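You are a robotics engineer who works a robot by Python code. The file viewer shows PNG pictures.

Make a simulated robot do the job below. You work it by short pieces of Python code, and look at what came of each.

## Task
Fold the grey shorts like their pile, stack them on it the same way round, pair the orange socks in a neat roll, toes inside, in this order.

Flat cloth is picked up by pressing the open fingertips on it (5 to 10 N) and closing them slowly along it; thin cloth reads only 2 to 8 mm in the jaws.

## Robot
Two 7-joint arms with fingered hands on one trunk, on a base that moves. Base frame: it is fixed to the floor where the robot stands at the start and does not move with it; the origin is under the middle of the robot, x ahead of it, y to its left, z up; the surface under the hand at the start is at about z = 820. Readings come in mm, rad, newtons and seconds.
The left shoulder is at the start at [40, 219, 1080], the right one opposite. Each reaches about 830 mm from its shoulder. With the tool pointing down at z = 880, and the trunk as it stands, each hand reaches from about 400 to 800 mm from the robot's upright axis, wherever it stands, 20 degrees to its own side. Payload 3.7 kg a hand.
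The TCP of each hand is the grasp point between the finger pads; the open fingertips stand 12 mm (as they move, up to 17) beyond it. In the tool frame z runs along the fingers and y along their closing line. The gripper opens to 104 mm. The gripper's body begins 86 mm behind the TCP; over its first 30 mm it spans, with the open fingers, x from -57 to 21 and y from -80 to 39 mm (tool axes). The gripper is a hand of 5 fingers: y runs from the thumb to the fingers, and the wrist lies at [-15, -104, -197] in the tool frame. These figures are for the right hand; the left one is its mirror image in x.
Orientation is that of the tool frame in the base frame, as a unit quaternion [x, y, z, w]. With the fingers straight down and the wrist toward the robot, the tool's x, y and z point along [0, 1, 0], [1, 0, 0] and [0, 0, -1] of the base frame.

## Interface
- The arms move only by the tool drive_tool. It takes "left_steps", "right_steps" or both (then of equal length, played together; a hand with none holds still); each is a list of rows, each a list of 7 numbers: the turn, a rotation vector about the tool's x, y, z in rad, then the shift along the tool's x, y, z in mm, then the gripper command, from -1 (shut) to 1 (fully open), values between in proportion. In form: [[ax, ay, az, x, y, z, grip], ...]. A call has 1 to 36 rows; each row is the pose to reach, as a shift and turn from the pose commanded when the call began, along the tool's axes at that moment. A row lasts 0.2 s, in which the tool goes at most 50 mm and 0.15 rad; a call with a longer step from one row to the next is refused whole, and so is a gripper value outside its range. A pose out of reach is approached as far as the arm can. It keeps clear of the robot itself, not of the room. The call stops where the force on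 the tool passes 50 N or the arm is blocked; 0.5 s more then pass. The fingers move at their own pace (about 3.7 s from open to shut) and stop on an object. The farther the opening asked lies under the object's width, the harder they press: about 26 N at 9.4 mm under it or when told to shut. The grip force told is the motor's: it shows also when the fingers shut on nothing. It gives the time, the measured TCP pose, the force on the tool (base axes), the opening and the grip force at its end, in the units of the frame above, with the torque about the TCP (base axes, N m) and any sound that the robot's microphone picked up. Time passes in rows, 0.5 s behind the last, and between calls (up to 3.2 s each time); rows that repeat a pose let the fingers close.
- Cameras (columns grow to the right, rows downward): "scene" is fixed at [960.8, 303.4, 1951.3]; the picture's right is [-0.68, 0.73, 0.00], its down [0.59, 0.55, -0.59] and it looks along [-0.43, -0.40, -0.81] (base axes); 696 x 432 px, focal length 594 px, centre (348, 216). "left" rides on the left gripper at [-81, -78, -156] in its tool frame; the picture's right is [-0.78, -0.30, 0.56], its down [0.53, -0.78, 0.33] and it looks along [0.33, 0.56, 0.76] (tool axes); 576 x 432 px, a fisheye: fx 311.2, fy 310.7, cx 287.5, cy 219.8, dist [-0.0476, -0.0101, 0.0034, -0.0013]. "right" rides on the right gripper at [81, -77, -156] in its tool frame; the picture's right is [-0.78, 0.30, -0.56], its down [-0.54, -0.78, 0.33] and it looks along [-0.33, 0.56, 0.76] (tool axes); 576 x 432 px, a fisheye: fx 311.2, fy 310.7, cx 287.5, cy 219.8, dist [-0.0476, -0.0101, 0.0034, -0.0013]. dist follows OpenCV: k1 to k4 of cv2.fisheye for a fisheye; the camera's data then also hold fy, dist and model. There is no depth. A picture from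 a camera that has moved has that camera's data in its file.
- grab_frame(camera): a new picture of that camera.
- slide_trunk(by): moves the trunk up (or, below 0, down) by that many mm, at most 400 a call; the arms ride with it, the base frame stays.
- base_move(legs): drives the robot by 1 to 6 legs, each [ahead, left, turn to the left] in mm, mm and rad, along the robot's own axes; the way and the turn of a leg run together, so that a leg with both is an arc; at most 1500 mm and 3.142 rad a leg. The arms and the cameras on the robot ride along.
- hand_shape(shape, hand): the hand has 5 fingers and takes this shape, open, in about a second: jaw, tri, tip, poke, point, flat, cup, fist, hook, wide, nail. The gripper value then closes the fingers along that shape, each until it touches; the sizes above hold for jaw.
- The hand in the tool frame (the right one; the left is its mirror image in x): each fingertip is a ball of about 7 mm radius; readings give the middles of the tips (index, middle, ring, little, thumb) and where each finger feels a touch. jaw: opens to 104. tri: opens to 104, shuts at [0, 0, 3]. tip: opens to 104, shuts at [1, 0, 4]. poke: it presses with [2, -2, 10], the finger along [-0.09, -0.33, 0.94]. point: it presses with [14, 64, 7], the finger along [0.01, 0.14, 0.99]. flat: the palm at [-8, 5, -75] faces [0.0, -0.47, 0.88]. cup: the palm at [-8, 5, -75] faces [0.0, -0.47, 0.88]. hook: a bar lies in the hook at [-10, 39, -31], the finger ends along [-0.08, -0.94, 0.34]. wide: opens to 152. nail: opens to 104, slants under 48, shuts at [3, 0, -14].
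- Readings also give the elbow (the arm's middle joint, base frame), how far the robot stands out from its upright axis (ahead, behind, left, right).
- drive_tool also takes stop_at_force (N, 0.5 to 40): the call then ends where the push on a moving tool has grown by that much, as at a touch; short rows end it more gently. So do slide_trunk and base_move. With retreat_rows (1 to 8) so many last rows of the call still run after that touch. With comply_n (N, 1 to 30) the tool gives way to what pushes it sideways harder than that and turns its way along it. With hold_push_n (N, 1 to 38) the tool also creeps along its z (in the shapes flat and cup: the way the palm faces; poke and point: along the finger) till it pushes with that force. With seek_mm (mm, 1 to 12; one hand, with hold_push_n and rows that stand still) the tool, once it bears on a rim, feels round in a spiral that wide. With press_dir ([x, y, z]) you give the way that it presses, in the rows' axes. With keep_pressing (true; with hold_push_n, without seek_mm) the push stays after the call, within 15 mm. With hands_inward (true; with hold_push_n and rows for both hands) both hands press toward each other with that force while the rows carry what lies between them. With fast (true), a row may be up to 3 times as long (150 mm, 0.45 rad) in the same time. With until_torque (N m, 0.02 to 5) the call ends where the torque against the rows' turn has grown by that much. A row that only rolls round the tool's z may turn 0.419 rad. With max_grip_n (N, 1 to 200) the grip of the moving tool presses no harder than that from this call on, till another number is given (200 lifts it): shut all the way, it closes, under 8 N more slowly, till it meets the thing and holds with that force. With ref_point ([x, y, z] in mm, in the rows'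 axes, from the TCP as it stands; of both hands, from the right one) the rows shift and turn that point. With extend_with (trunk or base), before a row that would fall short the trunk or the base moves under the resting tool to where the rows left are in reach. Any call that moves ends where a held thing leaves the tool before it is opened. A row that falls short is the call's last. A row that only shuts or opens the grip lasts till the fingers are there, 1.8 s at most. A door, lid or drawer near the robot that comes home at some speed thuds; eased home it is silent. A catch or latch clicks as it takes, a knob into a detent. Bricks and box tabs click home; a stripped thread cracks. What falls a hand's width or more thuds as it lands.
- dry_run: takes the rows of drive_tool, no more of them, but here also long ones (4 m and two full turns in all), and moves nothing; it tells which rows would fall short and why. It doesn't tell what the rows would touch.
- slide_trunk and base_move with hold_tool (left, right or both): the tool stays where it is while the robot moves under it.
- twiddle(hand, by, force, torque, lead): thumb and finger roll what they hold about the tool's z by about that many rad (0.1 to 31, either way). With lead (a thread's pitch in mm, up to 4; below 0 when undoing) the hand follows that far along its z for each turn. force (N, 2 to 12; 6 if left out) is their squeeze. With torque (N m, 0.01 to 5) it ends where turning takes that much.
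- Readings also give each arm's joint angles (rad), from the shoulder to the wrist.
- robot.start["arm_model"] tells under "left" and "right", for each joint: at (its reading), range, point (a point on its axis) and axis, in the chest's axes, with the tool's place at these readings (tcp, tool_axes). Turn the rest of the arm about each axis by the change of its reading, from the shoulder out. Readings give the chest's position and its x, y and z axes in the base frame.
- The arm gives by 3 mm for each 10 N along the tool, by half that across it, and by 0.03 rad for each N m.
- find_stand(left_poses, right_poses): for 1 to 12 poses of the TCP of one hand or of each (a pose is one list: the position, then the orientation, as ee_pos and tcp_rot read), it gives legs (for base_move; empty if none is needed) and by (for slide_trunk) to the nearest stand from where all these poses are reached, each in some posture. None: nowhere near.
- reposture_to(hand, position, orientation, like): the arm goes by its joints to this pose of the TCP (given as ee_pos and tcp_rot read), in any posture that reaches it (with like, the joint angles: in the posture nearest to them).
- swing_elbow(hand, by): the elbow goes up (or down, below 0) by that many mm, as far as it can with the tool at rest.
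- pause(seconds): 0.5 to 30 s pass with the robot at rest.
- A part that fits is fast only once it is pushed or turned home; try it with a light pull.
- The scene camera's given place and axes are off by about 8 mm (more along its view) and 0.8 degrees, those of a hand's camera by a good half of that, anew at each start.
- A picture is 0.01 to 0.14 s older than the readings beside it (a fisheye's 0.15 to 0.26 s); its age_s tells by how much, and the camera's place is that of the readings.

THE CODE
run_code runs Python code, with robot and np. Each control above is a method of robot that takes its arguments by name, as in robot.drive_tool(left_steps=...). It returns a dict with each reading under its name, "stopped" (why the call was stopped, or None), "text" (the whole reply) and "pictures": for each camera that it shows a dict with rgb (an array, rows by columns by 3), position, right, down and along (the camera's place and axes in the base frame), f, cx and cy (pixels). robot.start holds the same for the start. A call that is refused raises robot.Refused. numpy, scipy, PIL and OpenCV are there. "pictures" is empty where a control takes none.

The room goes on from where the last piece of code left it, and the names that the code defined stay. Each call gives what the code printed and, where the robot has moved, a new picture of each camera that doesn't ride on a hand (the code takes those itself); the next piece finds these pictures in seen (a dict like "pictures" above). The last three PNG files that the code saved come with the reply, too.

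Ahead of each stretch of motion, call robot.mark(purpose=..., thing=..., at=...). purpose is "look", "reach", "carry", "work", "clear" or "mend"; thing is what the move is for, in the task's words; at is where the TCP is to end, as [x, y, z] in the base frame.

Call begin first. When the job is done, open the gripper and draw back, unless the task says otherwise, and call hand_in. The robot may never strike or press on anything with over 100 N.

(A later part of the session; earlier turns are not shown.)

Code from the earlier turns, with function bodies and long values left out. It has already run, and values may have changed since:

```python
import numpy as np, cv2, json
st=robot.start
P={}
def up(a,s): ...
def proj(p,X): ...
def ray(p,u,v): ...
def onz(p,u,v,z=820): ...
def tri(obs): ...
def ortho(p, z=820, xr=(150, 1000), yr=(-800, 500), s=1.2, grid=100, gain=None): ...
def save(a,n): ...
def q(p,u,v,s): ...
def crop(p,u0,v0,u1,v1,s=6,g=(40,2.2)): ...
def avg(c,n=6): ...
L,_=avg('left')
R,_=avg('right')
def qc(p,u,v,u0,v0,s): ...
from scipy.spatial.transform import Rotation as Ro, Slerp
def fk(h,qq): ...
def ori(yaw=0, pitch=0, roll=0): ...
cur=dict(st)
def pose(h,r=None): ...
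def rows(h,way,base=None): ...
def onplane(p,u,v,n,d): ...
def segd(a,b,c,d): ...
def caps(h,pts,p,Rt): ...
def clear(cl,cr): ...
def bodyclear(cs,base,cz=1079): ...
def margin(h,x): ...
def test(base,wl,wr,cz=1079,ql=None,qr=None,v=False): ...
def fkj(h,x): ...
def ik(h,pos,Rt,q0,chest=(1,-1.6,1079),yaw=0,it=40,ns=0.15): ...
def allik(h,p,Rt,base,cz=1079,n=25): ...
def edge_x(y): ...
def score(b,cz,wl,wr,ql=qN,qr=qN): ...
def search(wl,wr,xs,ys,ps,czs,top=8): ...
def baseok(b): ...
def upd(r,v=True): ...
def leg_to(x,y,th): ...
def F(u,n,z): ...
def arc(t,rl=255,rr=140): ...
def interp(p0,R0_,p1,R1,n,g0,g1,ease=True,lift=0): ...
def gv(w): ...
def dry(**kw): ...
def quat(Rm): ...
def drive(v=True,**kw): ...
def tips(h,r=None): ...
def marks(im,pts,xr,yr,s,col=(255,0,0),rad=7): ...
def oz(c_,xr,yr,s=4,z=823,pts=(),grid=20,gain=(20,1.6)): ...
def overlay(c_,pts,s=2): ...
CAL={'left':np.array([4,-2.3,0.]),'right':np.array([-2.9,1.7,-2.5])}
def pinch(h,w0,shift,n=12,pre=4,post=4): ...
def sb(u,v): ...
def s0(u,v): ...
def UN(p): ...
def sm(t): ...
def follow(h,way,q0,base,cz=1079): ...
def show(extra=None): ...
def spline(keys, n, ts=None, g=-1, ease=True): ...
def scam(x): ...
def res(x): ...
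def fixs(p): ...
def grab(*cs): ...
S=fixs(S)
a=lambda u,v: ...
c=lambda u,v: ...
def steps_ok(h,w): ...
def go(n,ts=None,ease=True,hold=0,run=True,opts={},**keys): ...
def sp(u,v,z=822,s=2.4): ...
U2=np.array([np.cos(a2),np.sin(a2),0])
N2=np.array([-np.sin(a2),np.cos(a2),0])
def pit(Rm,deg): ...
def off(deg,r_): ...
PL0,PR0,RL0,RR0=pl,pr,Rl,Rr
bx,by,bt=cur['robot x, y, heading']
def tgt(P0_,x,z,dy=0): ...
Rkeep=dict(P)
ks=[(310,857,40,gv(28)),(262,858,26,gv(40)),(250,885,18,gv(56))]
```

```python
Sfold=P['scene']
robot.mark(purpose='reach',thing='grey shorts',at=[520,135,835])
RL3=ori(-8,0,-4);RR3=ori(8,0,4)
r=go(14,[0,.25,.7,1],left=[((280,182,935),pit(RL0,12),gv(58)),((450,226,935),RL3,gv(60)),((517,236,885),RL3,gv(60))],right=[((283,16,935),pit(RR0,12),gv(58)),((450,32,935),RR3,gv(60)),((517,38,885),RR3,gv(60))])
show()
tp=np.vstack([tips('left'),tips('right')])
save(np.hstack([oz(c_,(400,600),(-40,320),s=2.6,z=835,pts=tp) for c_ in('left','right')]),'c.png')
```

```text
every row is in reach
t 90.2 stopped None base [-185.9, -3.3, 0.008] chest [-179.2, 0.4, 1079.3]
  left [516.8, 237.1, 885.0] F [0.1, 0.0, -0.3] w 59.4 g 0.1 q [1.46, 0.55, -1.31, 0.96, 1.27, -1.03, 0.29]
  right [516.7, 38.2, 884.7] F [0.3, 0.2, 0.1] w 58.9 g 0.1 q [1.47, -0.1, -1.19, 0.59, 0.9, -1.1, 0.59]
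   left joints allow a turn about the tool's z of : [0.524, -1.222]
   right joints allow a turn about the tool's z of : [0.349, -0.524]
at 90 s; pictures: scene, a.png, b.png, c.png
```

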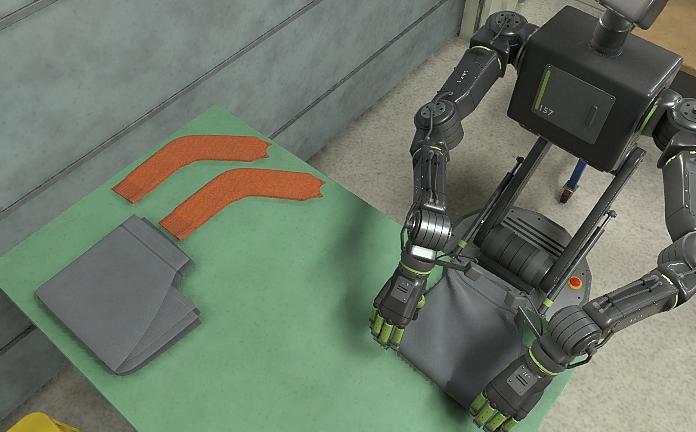

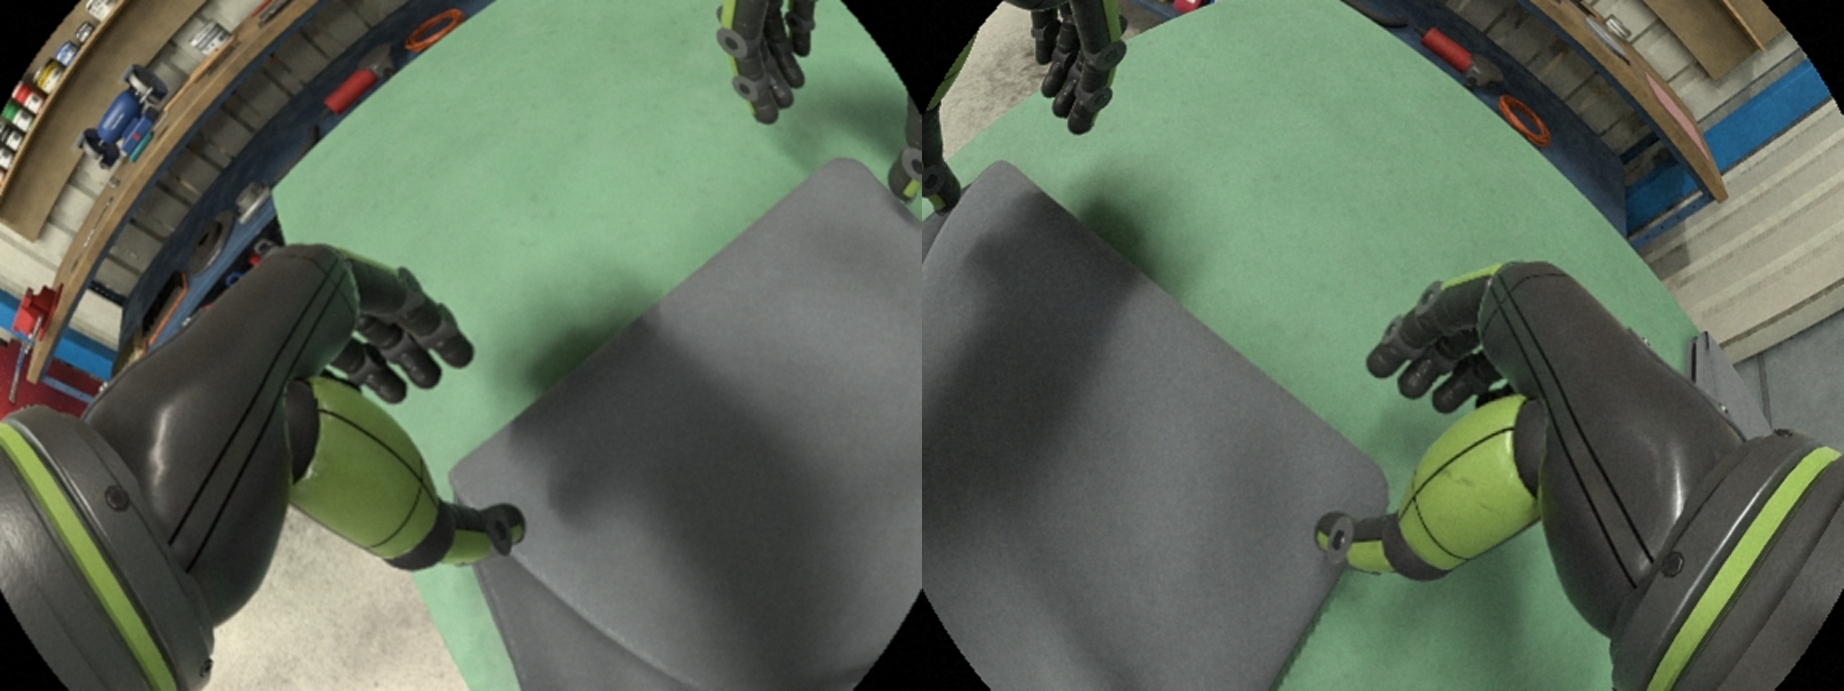

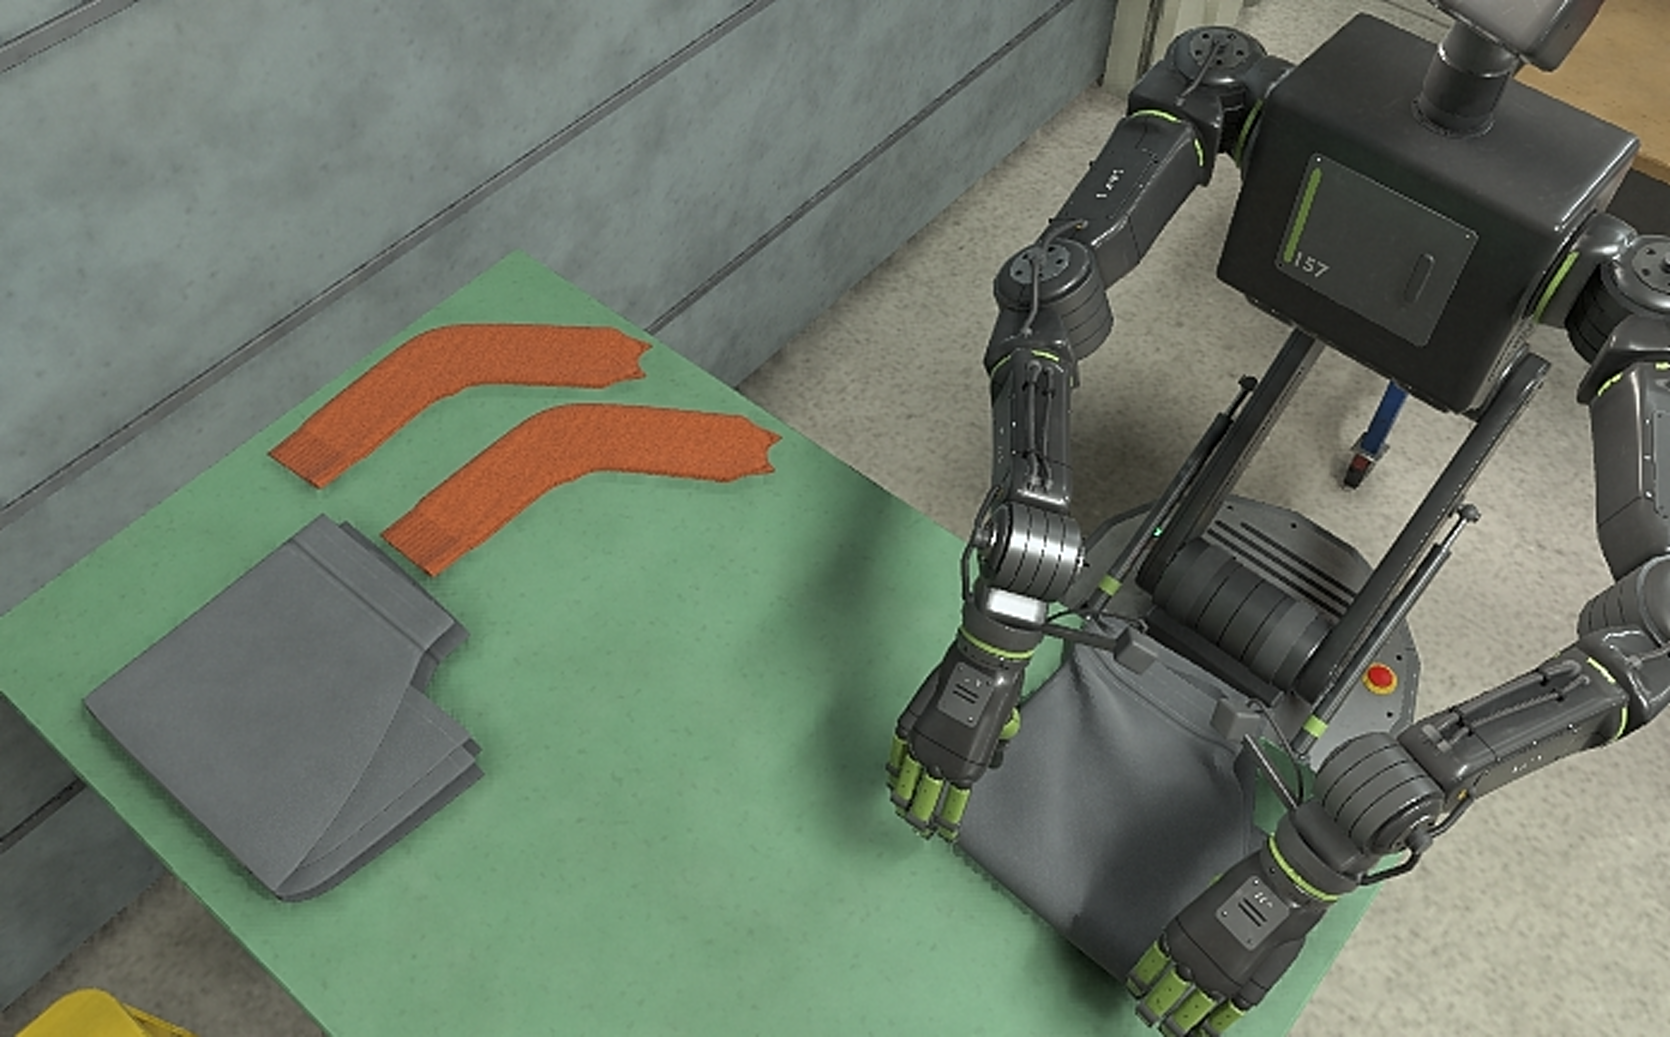

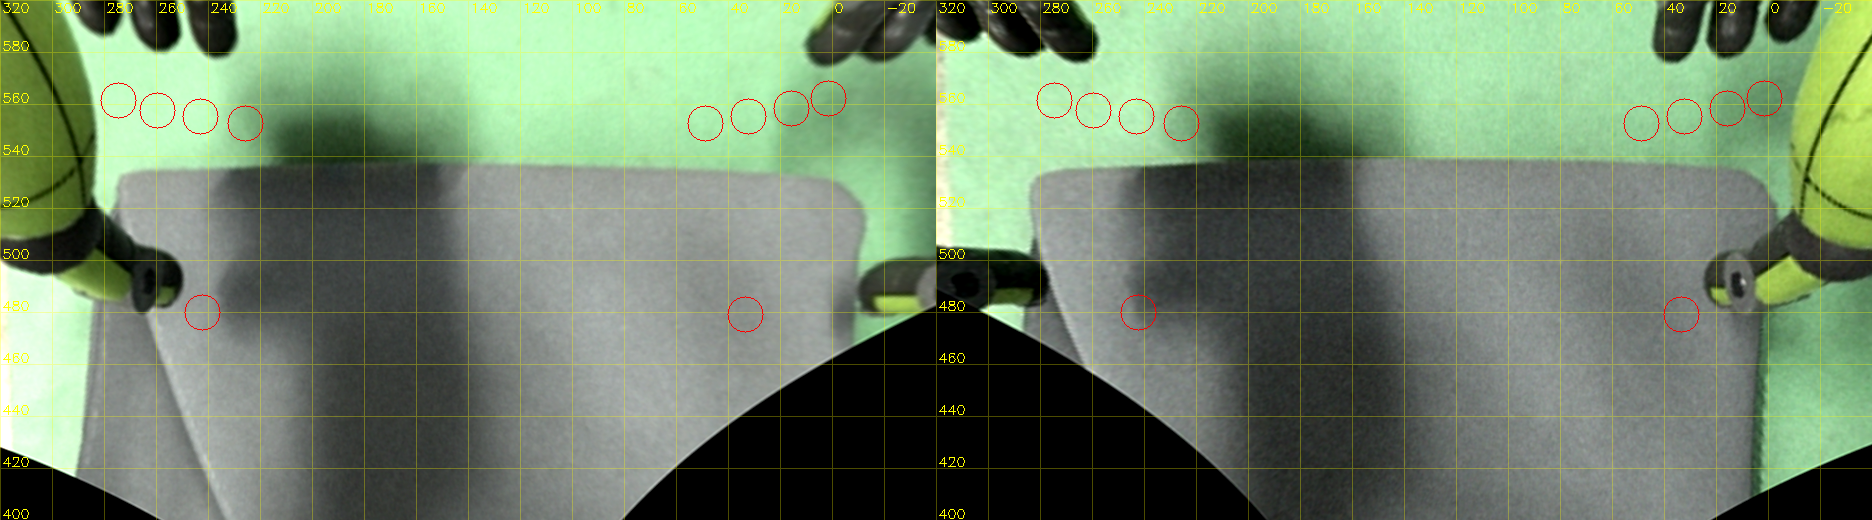

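```python
RL3=ori(-8,-4,-4);RR3=ori(8,-4,4)
r=go(5,left=[((514,233,842),RL3)],right=[((514,43,842),RR3)])
r=drive(left=pinch('left',60,(-16,0,0),n=14),right=pinch('right',60,(-16,0,0),n=14),hold_push_n=10);G={'left':-1,'right':-1}
grab()
save(np.hstack([crop(P['left'],230,100,560,380,2.8,g=(10,1.7)),crop(P['right'],16,100,346,380,2.8,g=(10,1.7))]),'a.png')
save(crop(P['scene'],330,200,600,432,5,g=(10,1.9)),'c.png')
print(cur['left_fingertips'],cur['right_fingertips'])
```

```text
every row is in reach
t 91.7 stopped None base [-185.9, -3.3, 0.008] chest [-179.0, 0.1, 1080.3]
  left [514.5, 233.3, 842.3] F [0.1, -0.2, 0.0] w 59.4 g 0.0 q [1.41, 0.48, -1.32, 0.84, 1.28, -1.03, 0.23]
  right [515.2, 43.7, 841.2] F [0.2, 0.1, 0.4] w 59.1 g 0.0 q [1.47, -0.26, -1.22, 0.24, 1.03, -1.0, 0.42]
   left joints allow a turn about the tool's z of : [0.524, -1.047]
   right joints allow a turn about the tool's z of : [0.0, -0.175]
t 96.4 stopped None base [-185.9, -3.3, 0.008] chest [-181.7, -0.3, 1080.5]
  left [499.3, 231.2, 833.2] F [2.8, -0.8, 10.2] w 14.6 g 25.4 q [1.38, 0.54, -1.32, 0.97, 1.25, -1.02, 0.31]
  right [497.4, 45.4, 833.1] F [3.0, 1.1, 10.4] w 15.1 g 26.3 q [1.4, -0.1, -1.27, 0.59, 0.95, -1.07, 0.62]
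   left_mean force : [2.68, -0.67, 9.98]
   right_mean force : [2.92, 0.82, 10.33]
   left joints allow a turn about the tool's z of : [0.698, -1.222]
   right joints allow a turn about the tool's z of : [0.349, -0.524]
[[-6.5, 17.7, 4.9], [10.1, 15.5, 4.2], [28.1, 12.1, 1.2], [43.1, 12.4, -12.9], [-2.3, -3.2, -1.0]] [[5.5, 16.8, 4.4], [-11.2, 16.3, 3.3], [-27.9, 13.5, 1.5], [-42.4, 13.1, -11.8], [2.2, -5.0, -0.4]]
at 96 s; pictures: scene, a.png, c.png
```

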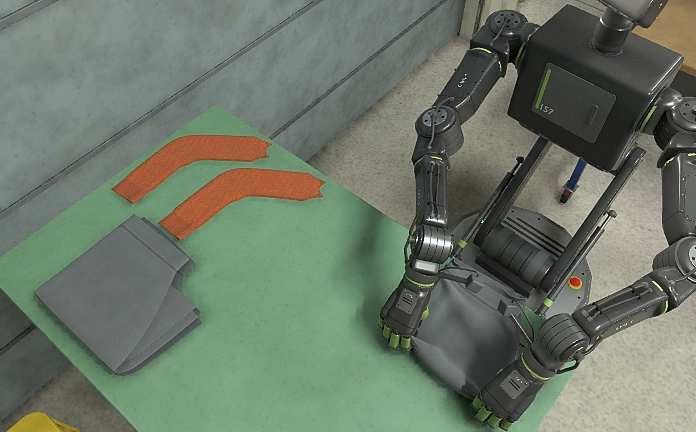

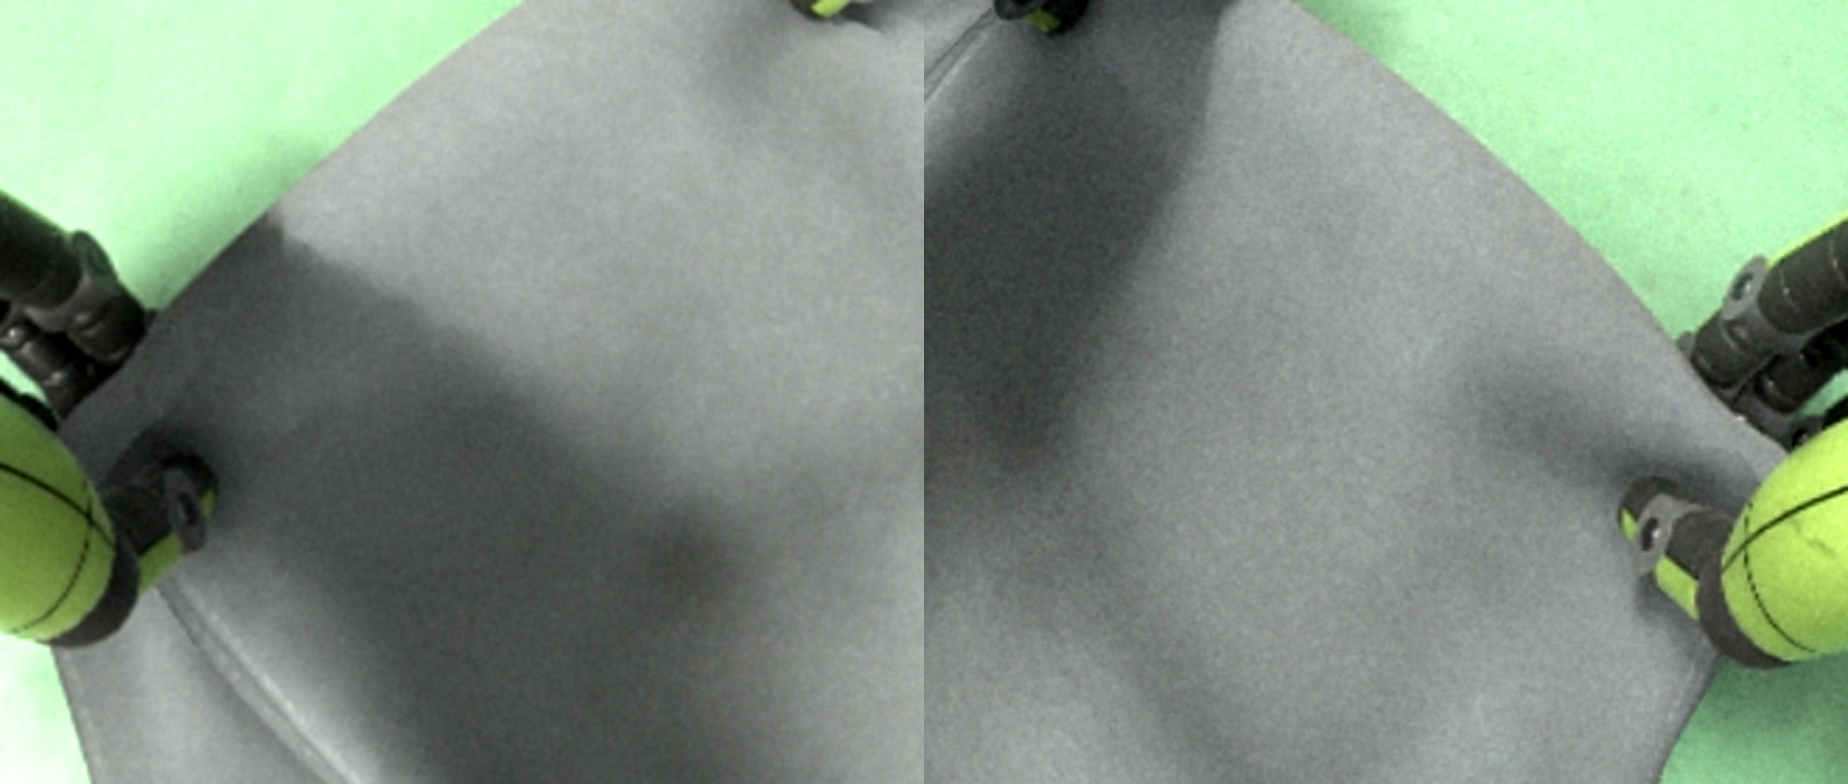

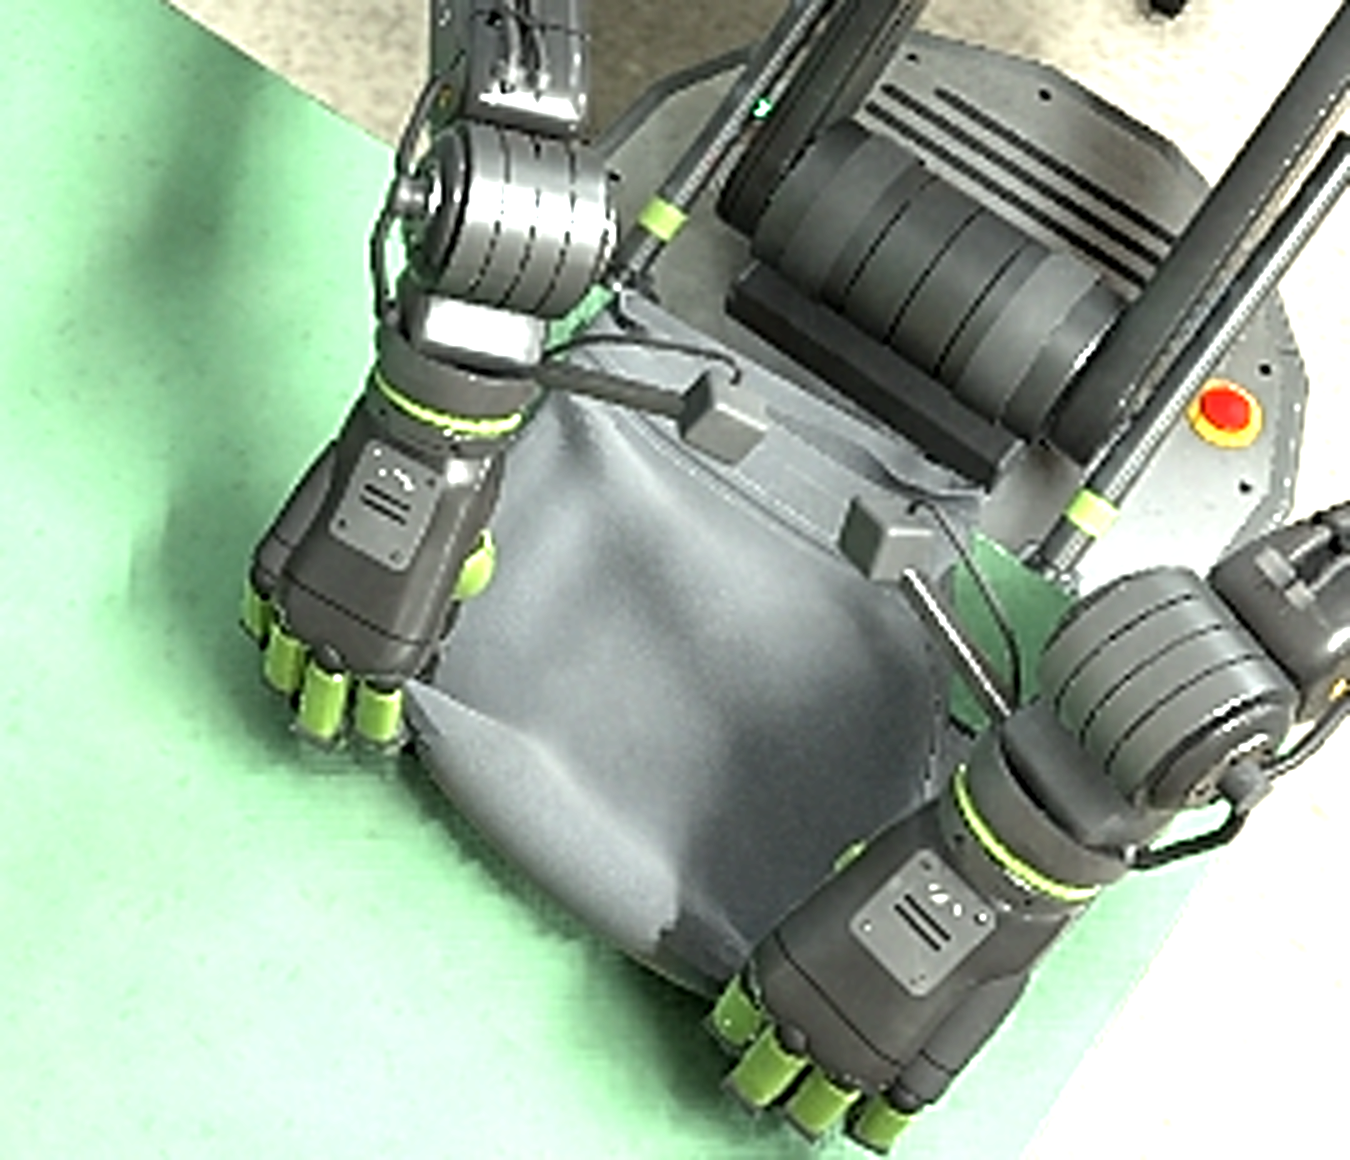

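```python
robot.mark(purpose='carry',thing='grey shorts',at=[915,-478,868])
PL0,RL0=pose('left');PR0,RR0=pose('right')
ks=[(-8,50,0),(-35,170,3),(-80,290,6)]
r=go(15,[0,.22,.62,1],left=[(PL0+[dx,-1,dz],pit(RL0,a)) for dx,dz,a in ks],right=[(PR0+[dx,1,dz],pit(RR0,a)) for dx,dz,a in ks])
show()
save(crop(P['scene'],350,170,620,410,4.5,g=(10,1.9)),'c.png')
print(cur['left_fingertips'],cur['right_fingertips'])
```

```text
every row is in reach
t 100.5 stopped None base [-185.9, -3.3, 0.008] chest [-179.5, 0.4, 1079.7]
  left [418.9, 229.6, 1116.7] F [0.0, -0.4, -1.1] w 11.3 g 26.1 q [1.82, 0.67, -1.18, 1.29, 1.34, -1.52, 0.46]
  right [419.0, 47.8, 1116.6] F [0.2, -0.3, -1.7] w 12.7 g 26.0 q [1.91, 0.05, -1.31, 1.0, 1.25, -1.49, 0.83]
   left joints allow a turn about the tool's z of : [1.222, -1.745]
   right joints allow a turn about the tool's z of : [0.698, -1.222]
[[-6.4, 14.9, 3.7], [11.3, 12.6, 3.6], [27.5, 9.8, 1.3], [43.3, 9.7, -13.0], [-1.8, -4.4, 0.5]] [[4.8, 15.2, 4.5], [-12.0, 14.7, 2.9], [-28.5, 10.1, 1.2], [-42.9, 12.3, -11.9], [1.2, -4.9, -0.9]]
at 101 s; pictures: scene, a.png, b.png, c.png
```

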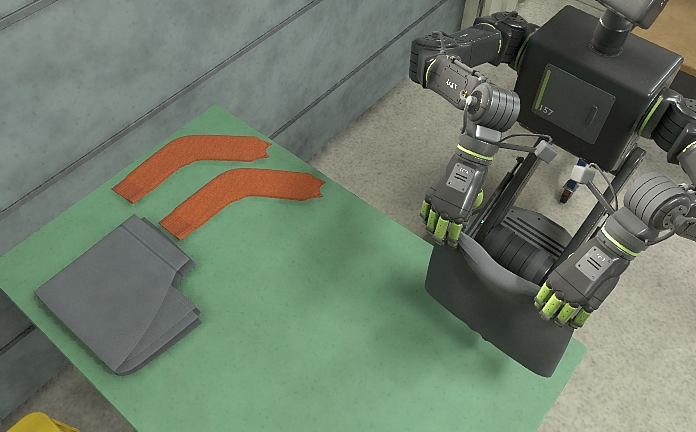

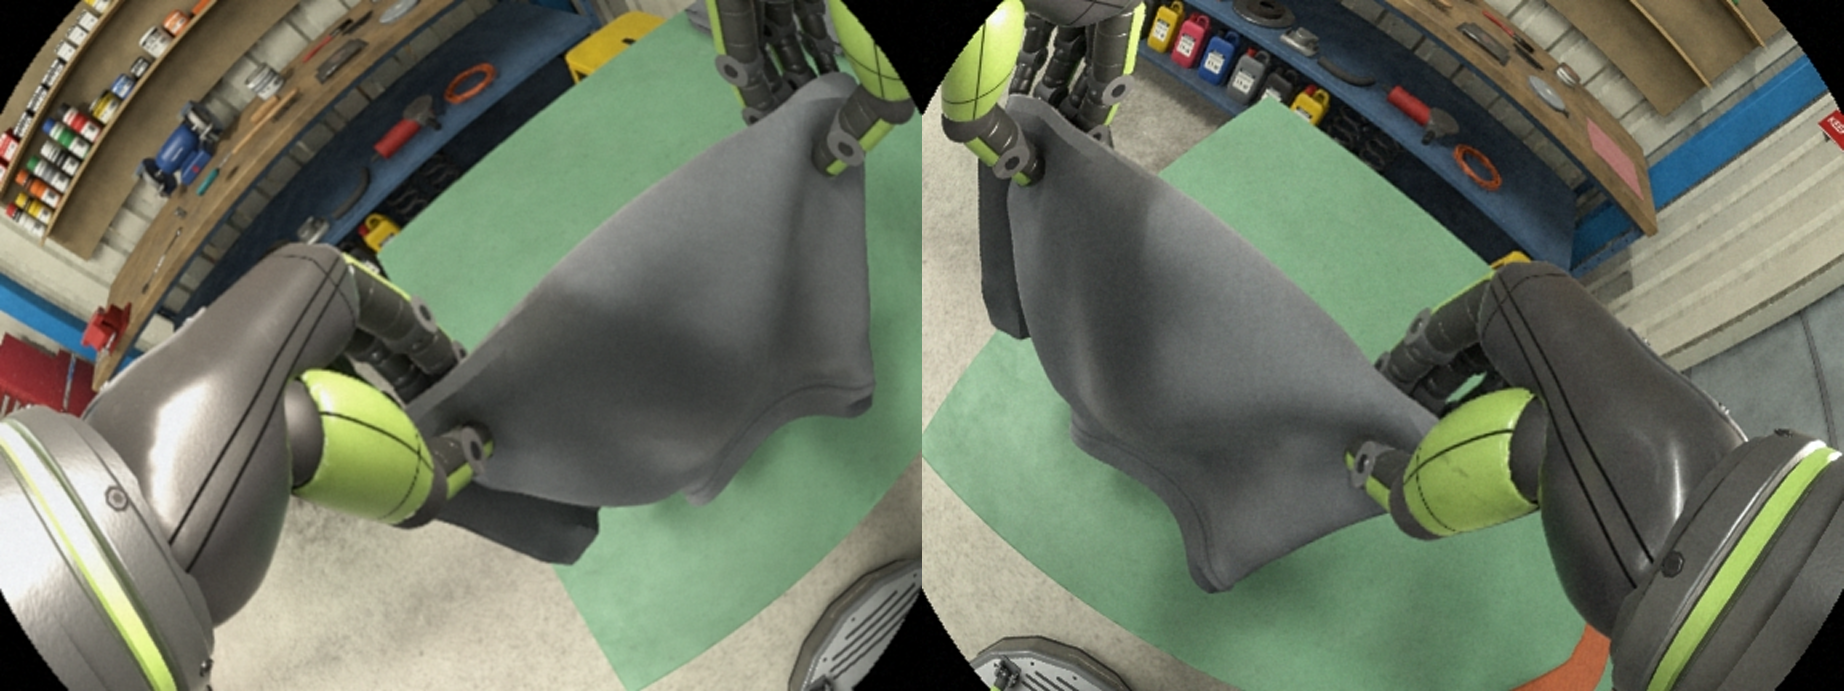

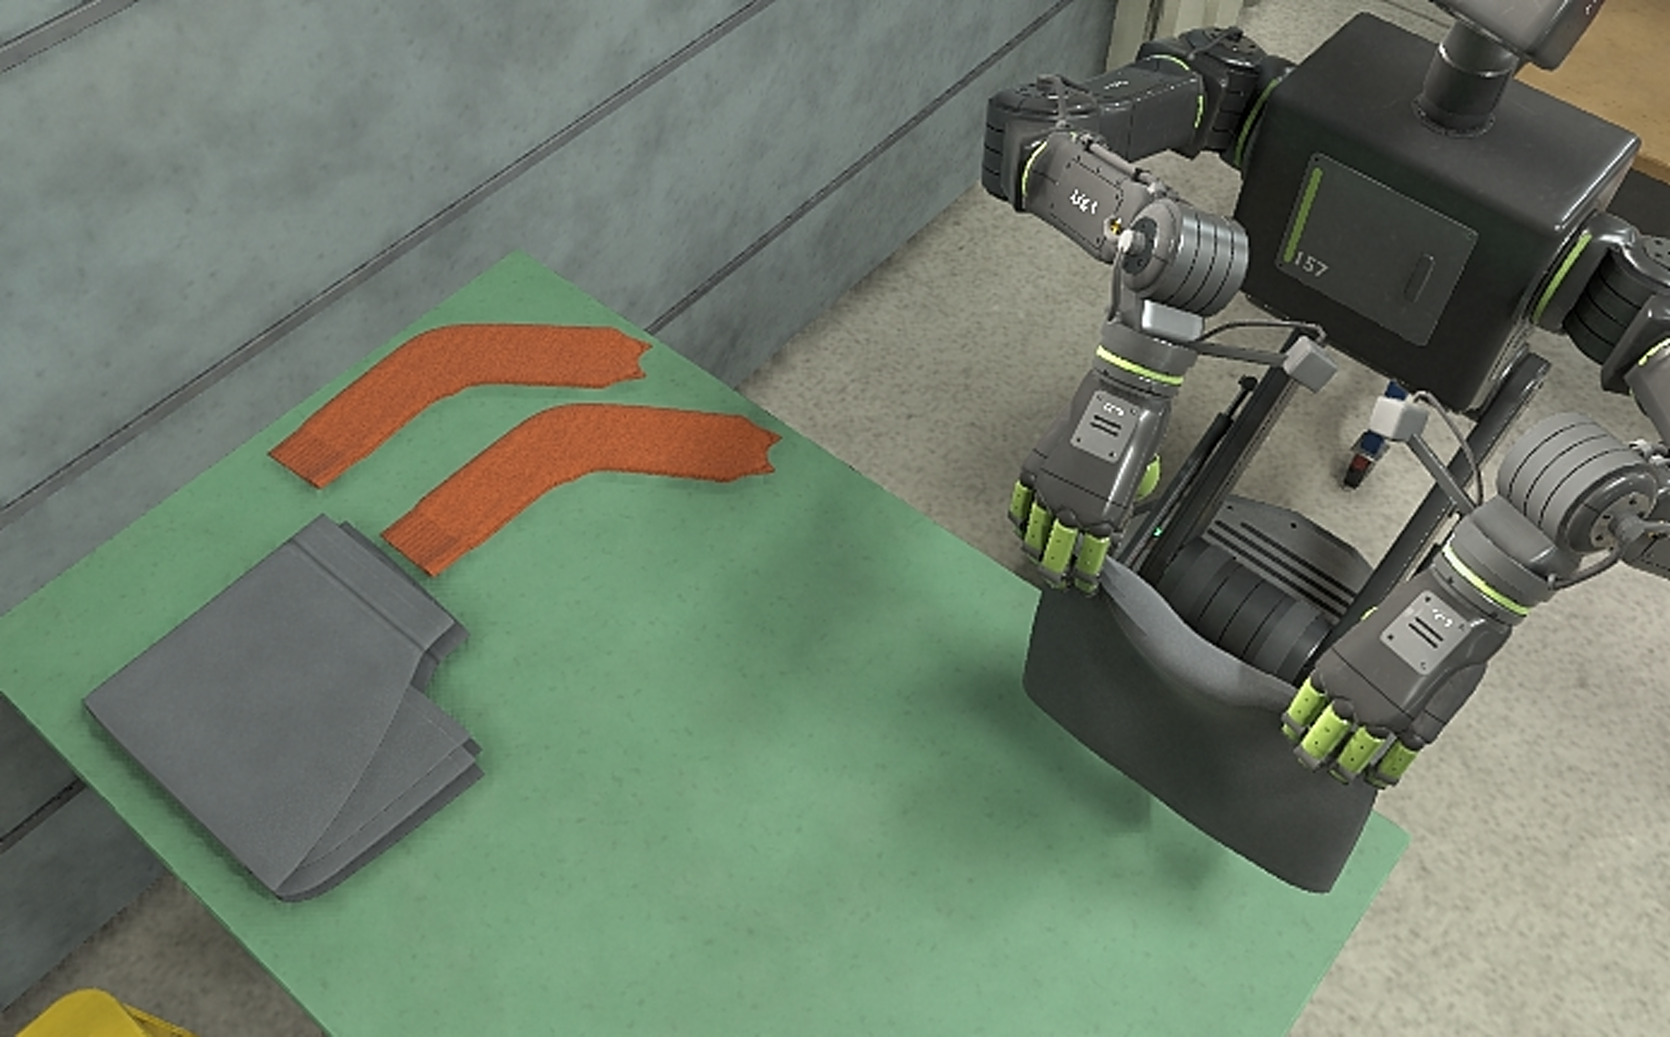

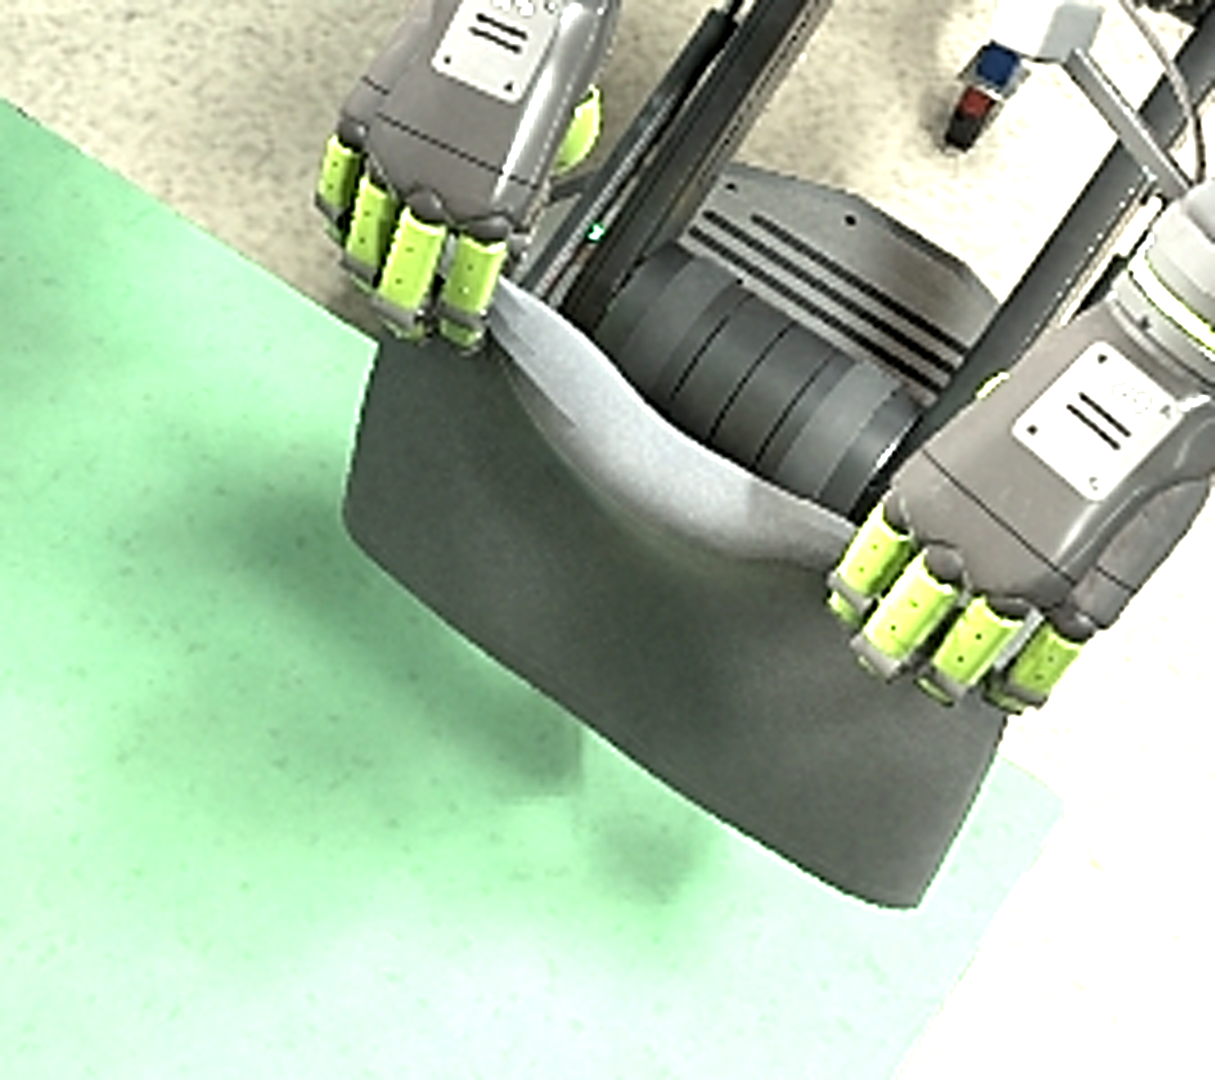

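```python
def shifted(p,d):
    p=dict(p);p['position']=p['position']-np.array(d);return p
Sx=P['scene']
print('ball L',tri([q(shifted(Sx,(-181,0,0)),1468,513,2.4),q(shifted(Sx,(101,11,0)),1363,661,2.4)]))
print('ball R',tri([q(shifted(Sx,(-181,0,0)),1247,382,2.4),q(shifted(Sx,(101,11,0)),1135,508,2.4)]))
for y in(135,150): print('rail L',[onplane(*q(shifted(Sx,(-181,0,0)),u,v,2.4),(0,1,0),y).round() for u,v in[(1535,365),(1430,530),(1310,700)]])
for y in(175,195): print('strut L',[onplane(*q(shifted(Sx,(-181,0,0)),u,v,2.4),(0,1,0),y).round() for u,v in[(1468,513),(1380,630),(1305,745)]])
def calp(p,h,r):
    p=dict(p);p['position']=p['position']+pose(h,r)[1]@CAL[h];return p
Lc,Rc_=calp(L,'left',st),calp(R,'right',st)
a=lambda u,v: qc(S,u,v,25,205,7)
b=lambda u,v: qc(Lc,u,v,385,0,8)
c=lambda u,v: qc(Rc_,u,v,255,65,8)
pts={'top waist outer':[a(1152,378),b(1095,318),c(428,805)],
'low waist outer':[a(1197,415),b(1088,402),c(350,828)],
'top hem1':[a(1192,715),b(605,355),c(195,428)],
'top hem2':[a(1214,782),b(515,378),c(140,368)],
'low hem2':[a(1240,822),b(512,437),c(92,388)],
'fold outer':[a(630,1162),b(108,36),c(402,104)],
'fold center':[a(66,607),c(1000,600)]}
for k,o in pts.items():
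    X,e=tri(o);print(k,X.round(1),np.round(e,1))
save(np.hstack([oz(Sfold,(230,600),(-60,330),s=2.2,z=838,grid=20,gain=(20,1.8)),oz(S,(630,1000),(-680,-290),s=2.2,z=840,grid=20,gain=(20,1.8))]),'c.png')
```

```text
ball L (array([-189.66989347,  166.81245776,  494.79207571]), [0.1707609468555852, 0.1707609468555556])
ball R (array([-207.98967559, -168.644628  ,  476.77329553]), [0.29353298785970283, 0.2935329878596963])
rail L [array([-296.,  135.,  663.]), array([-209.,  135.,  408.]), array([  7., 135., 232.])]
rail L [array([-158.,  150.,  786.]), array([-79., 150., 556.]), array([115., 150., 397.])]
strut L [array([-101.,  175.,  592.]), array([ 74., 175., 540.]), array([148., 175., 357.])]
strut L [array([112., 195., 826.]), array([257., 195., 782.]), array([319., 195., 631.])]
top waist outer [ 681.2 -437.   838.1] [2.2 2.9 2.5]
low waist outer [ 676.3 -426.6  820.6] [2.4 2.2 1.8]
top hem1 [ 748.5 -336.7  833.8] [2.5 3.2 1.5]
top hem2 [ 758.  -315.9  831.9] [2.  2.5 1.1]
low hem2 [ 758.3 -309.7  816.1] [0.8 1.6 1. ]
fold outer [ 943.8 -341.3  838.4] [3.  1.9 1.2]
fold center [ 956.  -617.2  838.5] [3. 3.]
at 101 s; pictures: c.png
```

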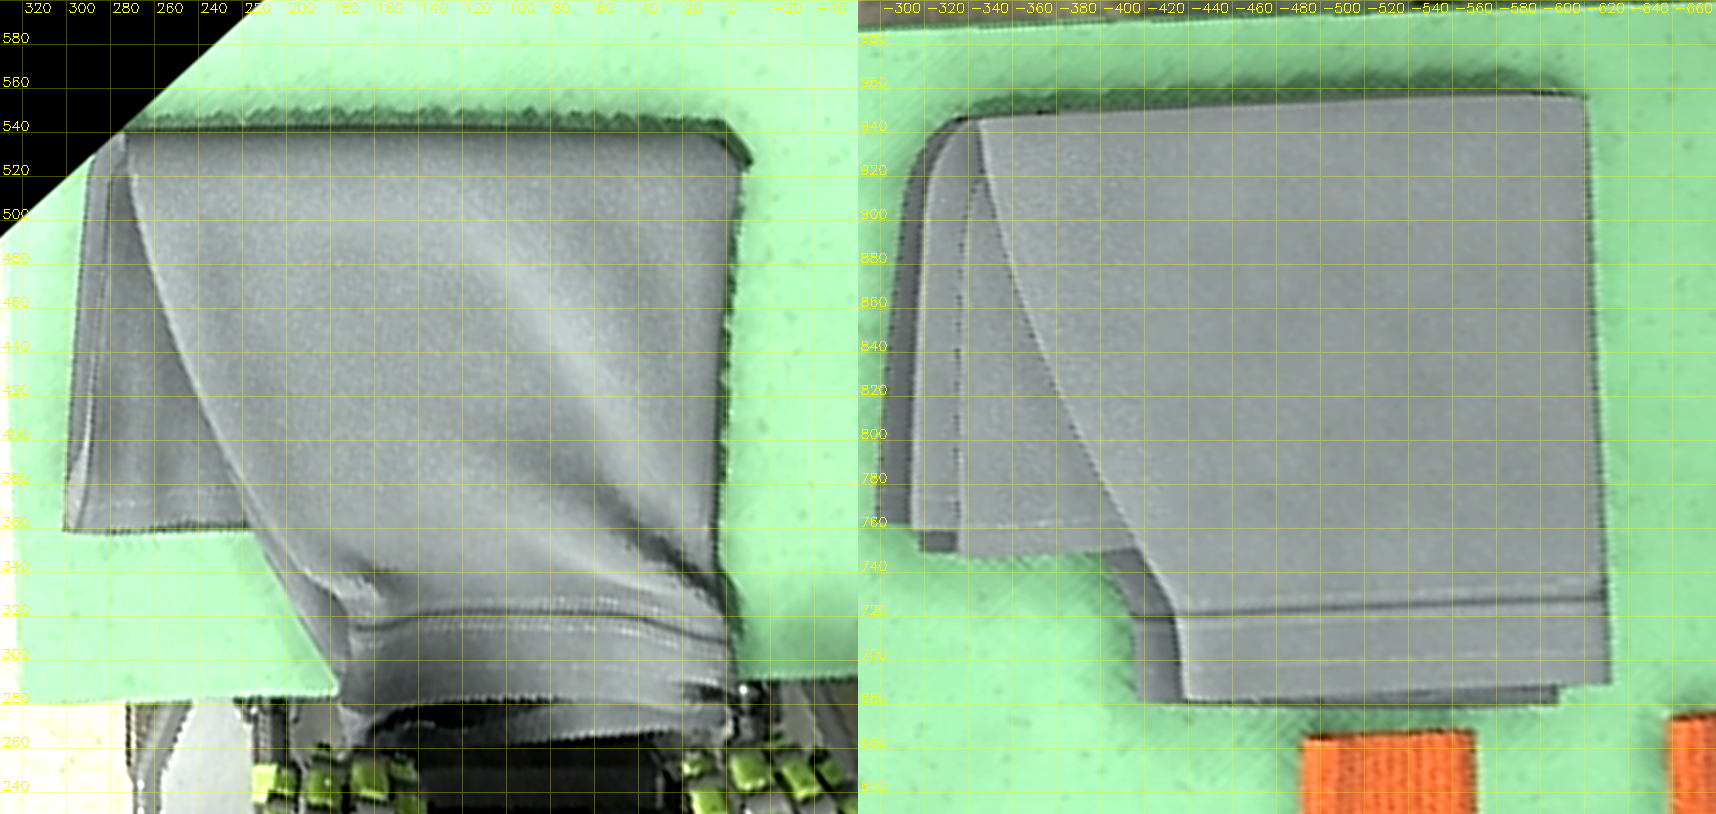

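```python
Lk,Rk=Rkeep['left'],Rkeep['right']
print('far caster',tri([q(Lk,668,640,1.6),q(Rk,113,515,1.6)]))
print('junction',tri([q(Lk,632,598,1.6),q(Rk,138,470,1.6)]))
print([onz(*q(Rk,u,v,1.6),z=z).round() for z in(100,150) for u,v in((0,590),(138,470),(330,670))])
# transform of folded shorts onto the pile
th=np.radians(2.8);Rz=Ro.from_euler('z',th).as_matrix()
src=np.array([537,135,0.]);dst=np.array([950,-481,0.])
def T(p): return Rz@(np.array(p)-src)+dst
print(T([541,274,0]),T([535,-5,0]),T([357,301,0]),T([275,0,0]),T([275,180,0]))
PLf=T([503,PL0[1]-1,0]);PRf=T([503,PR0[1]+1,0]);print(PLf,PRf)
U3=Rz[:,0];N3=Rz[:,1]
def lay(h,dx,z,a):
    p=(PLf if h=='left' else PRf)+U3*dx;p[2]=z
    return p,Ro.from_rotvec(-N3*np.radians(a)).as_matrix()@Rz@(RL0 if h=='left' else RR0)
qL=np.array(cur['left_joint angles']);qR=np.array(cur['right_joint angles'])
for bx in(215,250):
    ks=[(-285,1110,0),(-170,1000,-4),(-40,882,-6),(0,868,-6)]
    print(bx);test((bx,-455,.03),[lay('left',*k) for k in ks],[lay('right',*k) for k in ks],v=True)
```

```text
far caster (array([648.07269353, 239.05222457, 331.83308629]), [3.8617323609904433, 3.861732360990423])
junction (array([649.47187564, 232.90884577, 449.47431342]), [0.13628254944416782, 0.13628254944418536])
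[array([478., 331., 100.]), array([1030.,  365.,  100.]), array([ 910., -258.,  100.]), array([458., 314., 150.]), array([976., 346., 150.]), array([ 863., -238.,  150.])]
[ 947.20510655 -341.97054783    0.        ] [ 954.8413555  -620.93055877    0.        ] [ 762.10583349 -323.99113976    0.        ] [ 694.90751094 -628.63746823    0.        ] [ 686.11455238 -448.85236351    0.        ]
[ 911.39009325 -387.5745479     0.        ] [ 920.36868093 -571.15511594    0.        ]
215
[  0.     0.     0.42   0.4   15.96 157.61] [ 2.14  0.52 -1.43  1.89  1.64 -1.58  1.31] [ 2.08  0.84 -1.35  1.98  1.66 -1.6   1.05] [ 486.  -85. 1236.] [ 468. -889. 1194.]
[  0.     0.     0.64   0.64  15.96 245.18] [ 1.88  0.46 -1.59  1.62  1.44 -1.36  1.1 ] [ 1.82  0.73 -1.51  1.69  1.46 -1.37  0.86] [ 528. -102. 1170.] [ 513. -860. 1144.]
[  0.     0.     0.6    0.82  15.96 239.59] [ 1.62  0.2  -1.64  0.93  1.42 -1.12  0.69] [ 1.59  0.42 -1.56  1.01  1.44 -1.12  0.49] [ 565. -180. 1095.] [ 567. -773. 1085.]
[  0.     0.     0.41   0.58  15.96 221.59] [ 1.57  0.   -1.6   0.48  1.49 -1.08  0.41] [ 1.55  0.23 -1.53  0.61  1.5  -1.09  0.26] [ 570. -242. 1080.] [ 580. -716. 1076.]
250
[  0.     0.     0.42   0.39  15.96 127.12] [ 2.2   0.54 -1.43  1.99  1.7  -1.59  1.4 ] [ 2.13  0.88 -1.34  2.08  1.72 -1.62  1.13] [ 509.  -79. 1247.] [ 490. -897. 1199.]
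[  0.     0.     0.63   0.63  15.96 231.39] [ 1.93  0.51 -1.61  1.76  1.46 -1.37  1.2 ] [ 1.85  0.79 -1.52  1.84  1.47 -1.38  0.95] [ 553.  -89. 1179.] [ 535. -875. 1148.]
[  0.     0.     0.71   0.88  15.96 248.91] [ 1.66  0.3  -1.69  1.18  1.39 -1.12  0.85] [ 1.61  0.53 -1.6   1.25  1.41 -1.12  0.64] [ 593. -148. 1105.] [ 589. -804. 1091.]
[  0.     0.     0.59   0.8   15.96 238.51] [ 1.61  0.19 -1.67  0.89  1.44 -1.08  0.67] [ 1.57  0.4  -1.58  0.97  1.45 -1.09  0.48] [ 601. -184. 1090.] [ 604. -766. 1080.]
at 101 s; pictures: none, as the robot has not moved
```

```python
dst=np.array([950,-478,0.]);PLf=T([503,PL0[1]-1,0]);PRf=T([503,PR0[1]+1,0])
BT=(235,-385,.03)
ks=[(-270,1115,0),(-170,1000,-4),(-40,882,-6),(0,868,-6)]
test(BT,[lay('left',*k) for k in ks],[lay('right',*k) for k in ks],v=True)
def asif(p,Rm,B):
    b0=cur['robot x, y, heading'];Ra=Ro.from_euler('z',b0[2]-B[2]).as_matrix()
    return Ra@(np.array(p)-[B[0],B[1],0])+[b0[0],b0[1],0],Ra@Rm
r=go(11,[0,1],left=[asif(*lay('left',*ks[0]),BT)],right=[asif(*lay('right',*ks[0]),BT)])
print(cur['right_elbow'],cur['stands out'])
if r and cur['stands out'][3]<560 and min(cur['left_gripper_width'],cur['right_gripper_width'])>8:
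    r=upd(robot.base_move(legs=[leg_to(*BT)]))
show()
print(cur['right_elbow'],cur['stands out'])
```

```text
[  0.     0.     0.43   0.37  15.96 148.75] [ 2.18  0.32 -1.44  1.77  1.64 -1.58  1.4 ] [ 2.07  1.02 -1.31  1.98  1.7  -1.64  0.88] [ 521.  -75. 1256.] [ 451. -857. 1171.]
[  0.     0.     0.64   0.63  15.96 224.65] [ 1.92  0.29 -1.61  1.59  1.45 -1.37  1.24] [ 1.81  0.93 -1.47  1.78  1.49 -1.38  0.75] [ 561.  -82. 1185.] [ 493. -837. 1131.]
[  0.     0.     0.48   0.88  15.96 227.88] [ 1.65  0.08 -1.68  0.94  1.41 -1.13  0.83] [ 1.58  0.62 -1.54  1.16  1.45 -1.12  0.45] [ 589. -148. 1101.] [ 561. -760. 1083.]
[  0.     0.     0.31   0.82  15.96 213.26] [ 1.58 -0.09 -1.64  0.52  1.46 -1.09  0.57] [ 1.55  0.46 -1.53  0.86  1.5  -1.1   0.28] [ 588. -202. 1083.] [ 582. -716. 1075.]
every row is in reach
t 106.1 stopped None base [-185.9, -3.3, 0.008] chest [-181.1, -2.6, 1078.9]
  left [221.3, -26.2, 1115.1] F [0.0, -0.6, -1.1] w 10.8 g 25.6 q [2.02, 0.28, -1.26, 1.77, 1.51, -1.74, 1.41]
  right [225.3, -210.1, 1114.0] F [0.1, -0.1, -1.2] w 12.7 g 26.1 q [1.89, 0.99, -1.09, 1.99, 1.64, -1.74, 0.9]
   left joints allow a turn about the tool's z of : [2.618, -1.571]
   right joints allow a turn about the tool's z of : [2.269, -2.269]
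[37.0, -474.1, 1148.0] [460.0, 390.0, 350.0, 550.0]
t 109.9 stopped None base [235.2, -386.2, 0.027] chest [236.7, -390.2, 1079.0]
  left [639.7, -406.4, 1114.7] F [0.0, -0.4, -1.3] w 10.8 g 26.0 q [2.02, 0.28, -1.26, 1.77, 1.51, -1.74, 1.41]
  right [647.5, -589.8, 1113.5] F [0.2, -0.1, -1.2] w 12.7 g 26.0 q [1.89, 0.99, -1.09, 1.99, 1.64, -1.74, 0.9]
[463.1, -856.9, 1148.0] [460.0, 390.0, 350.0, 550.0]
at 110 s; pictures: scene, a.png, b.png
```

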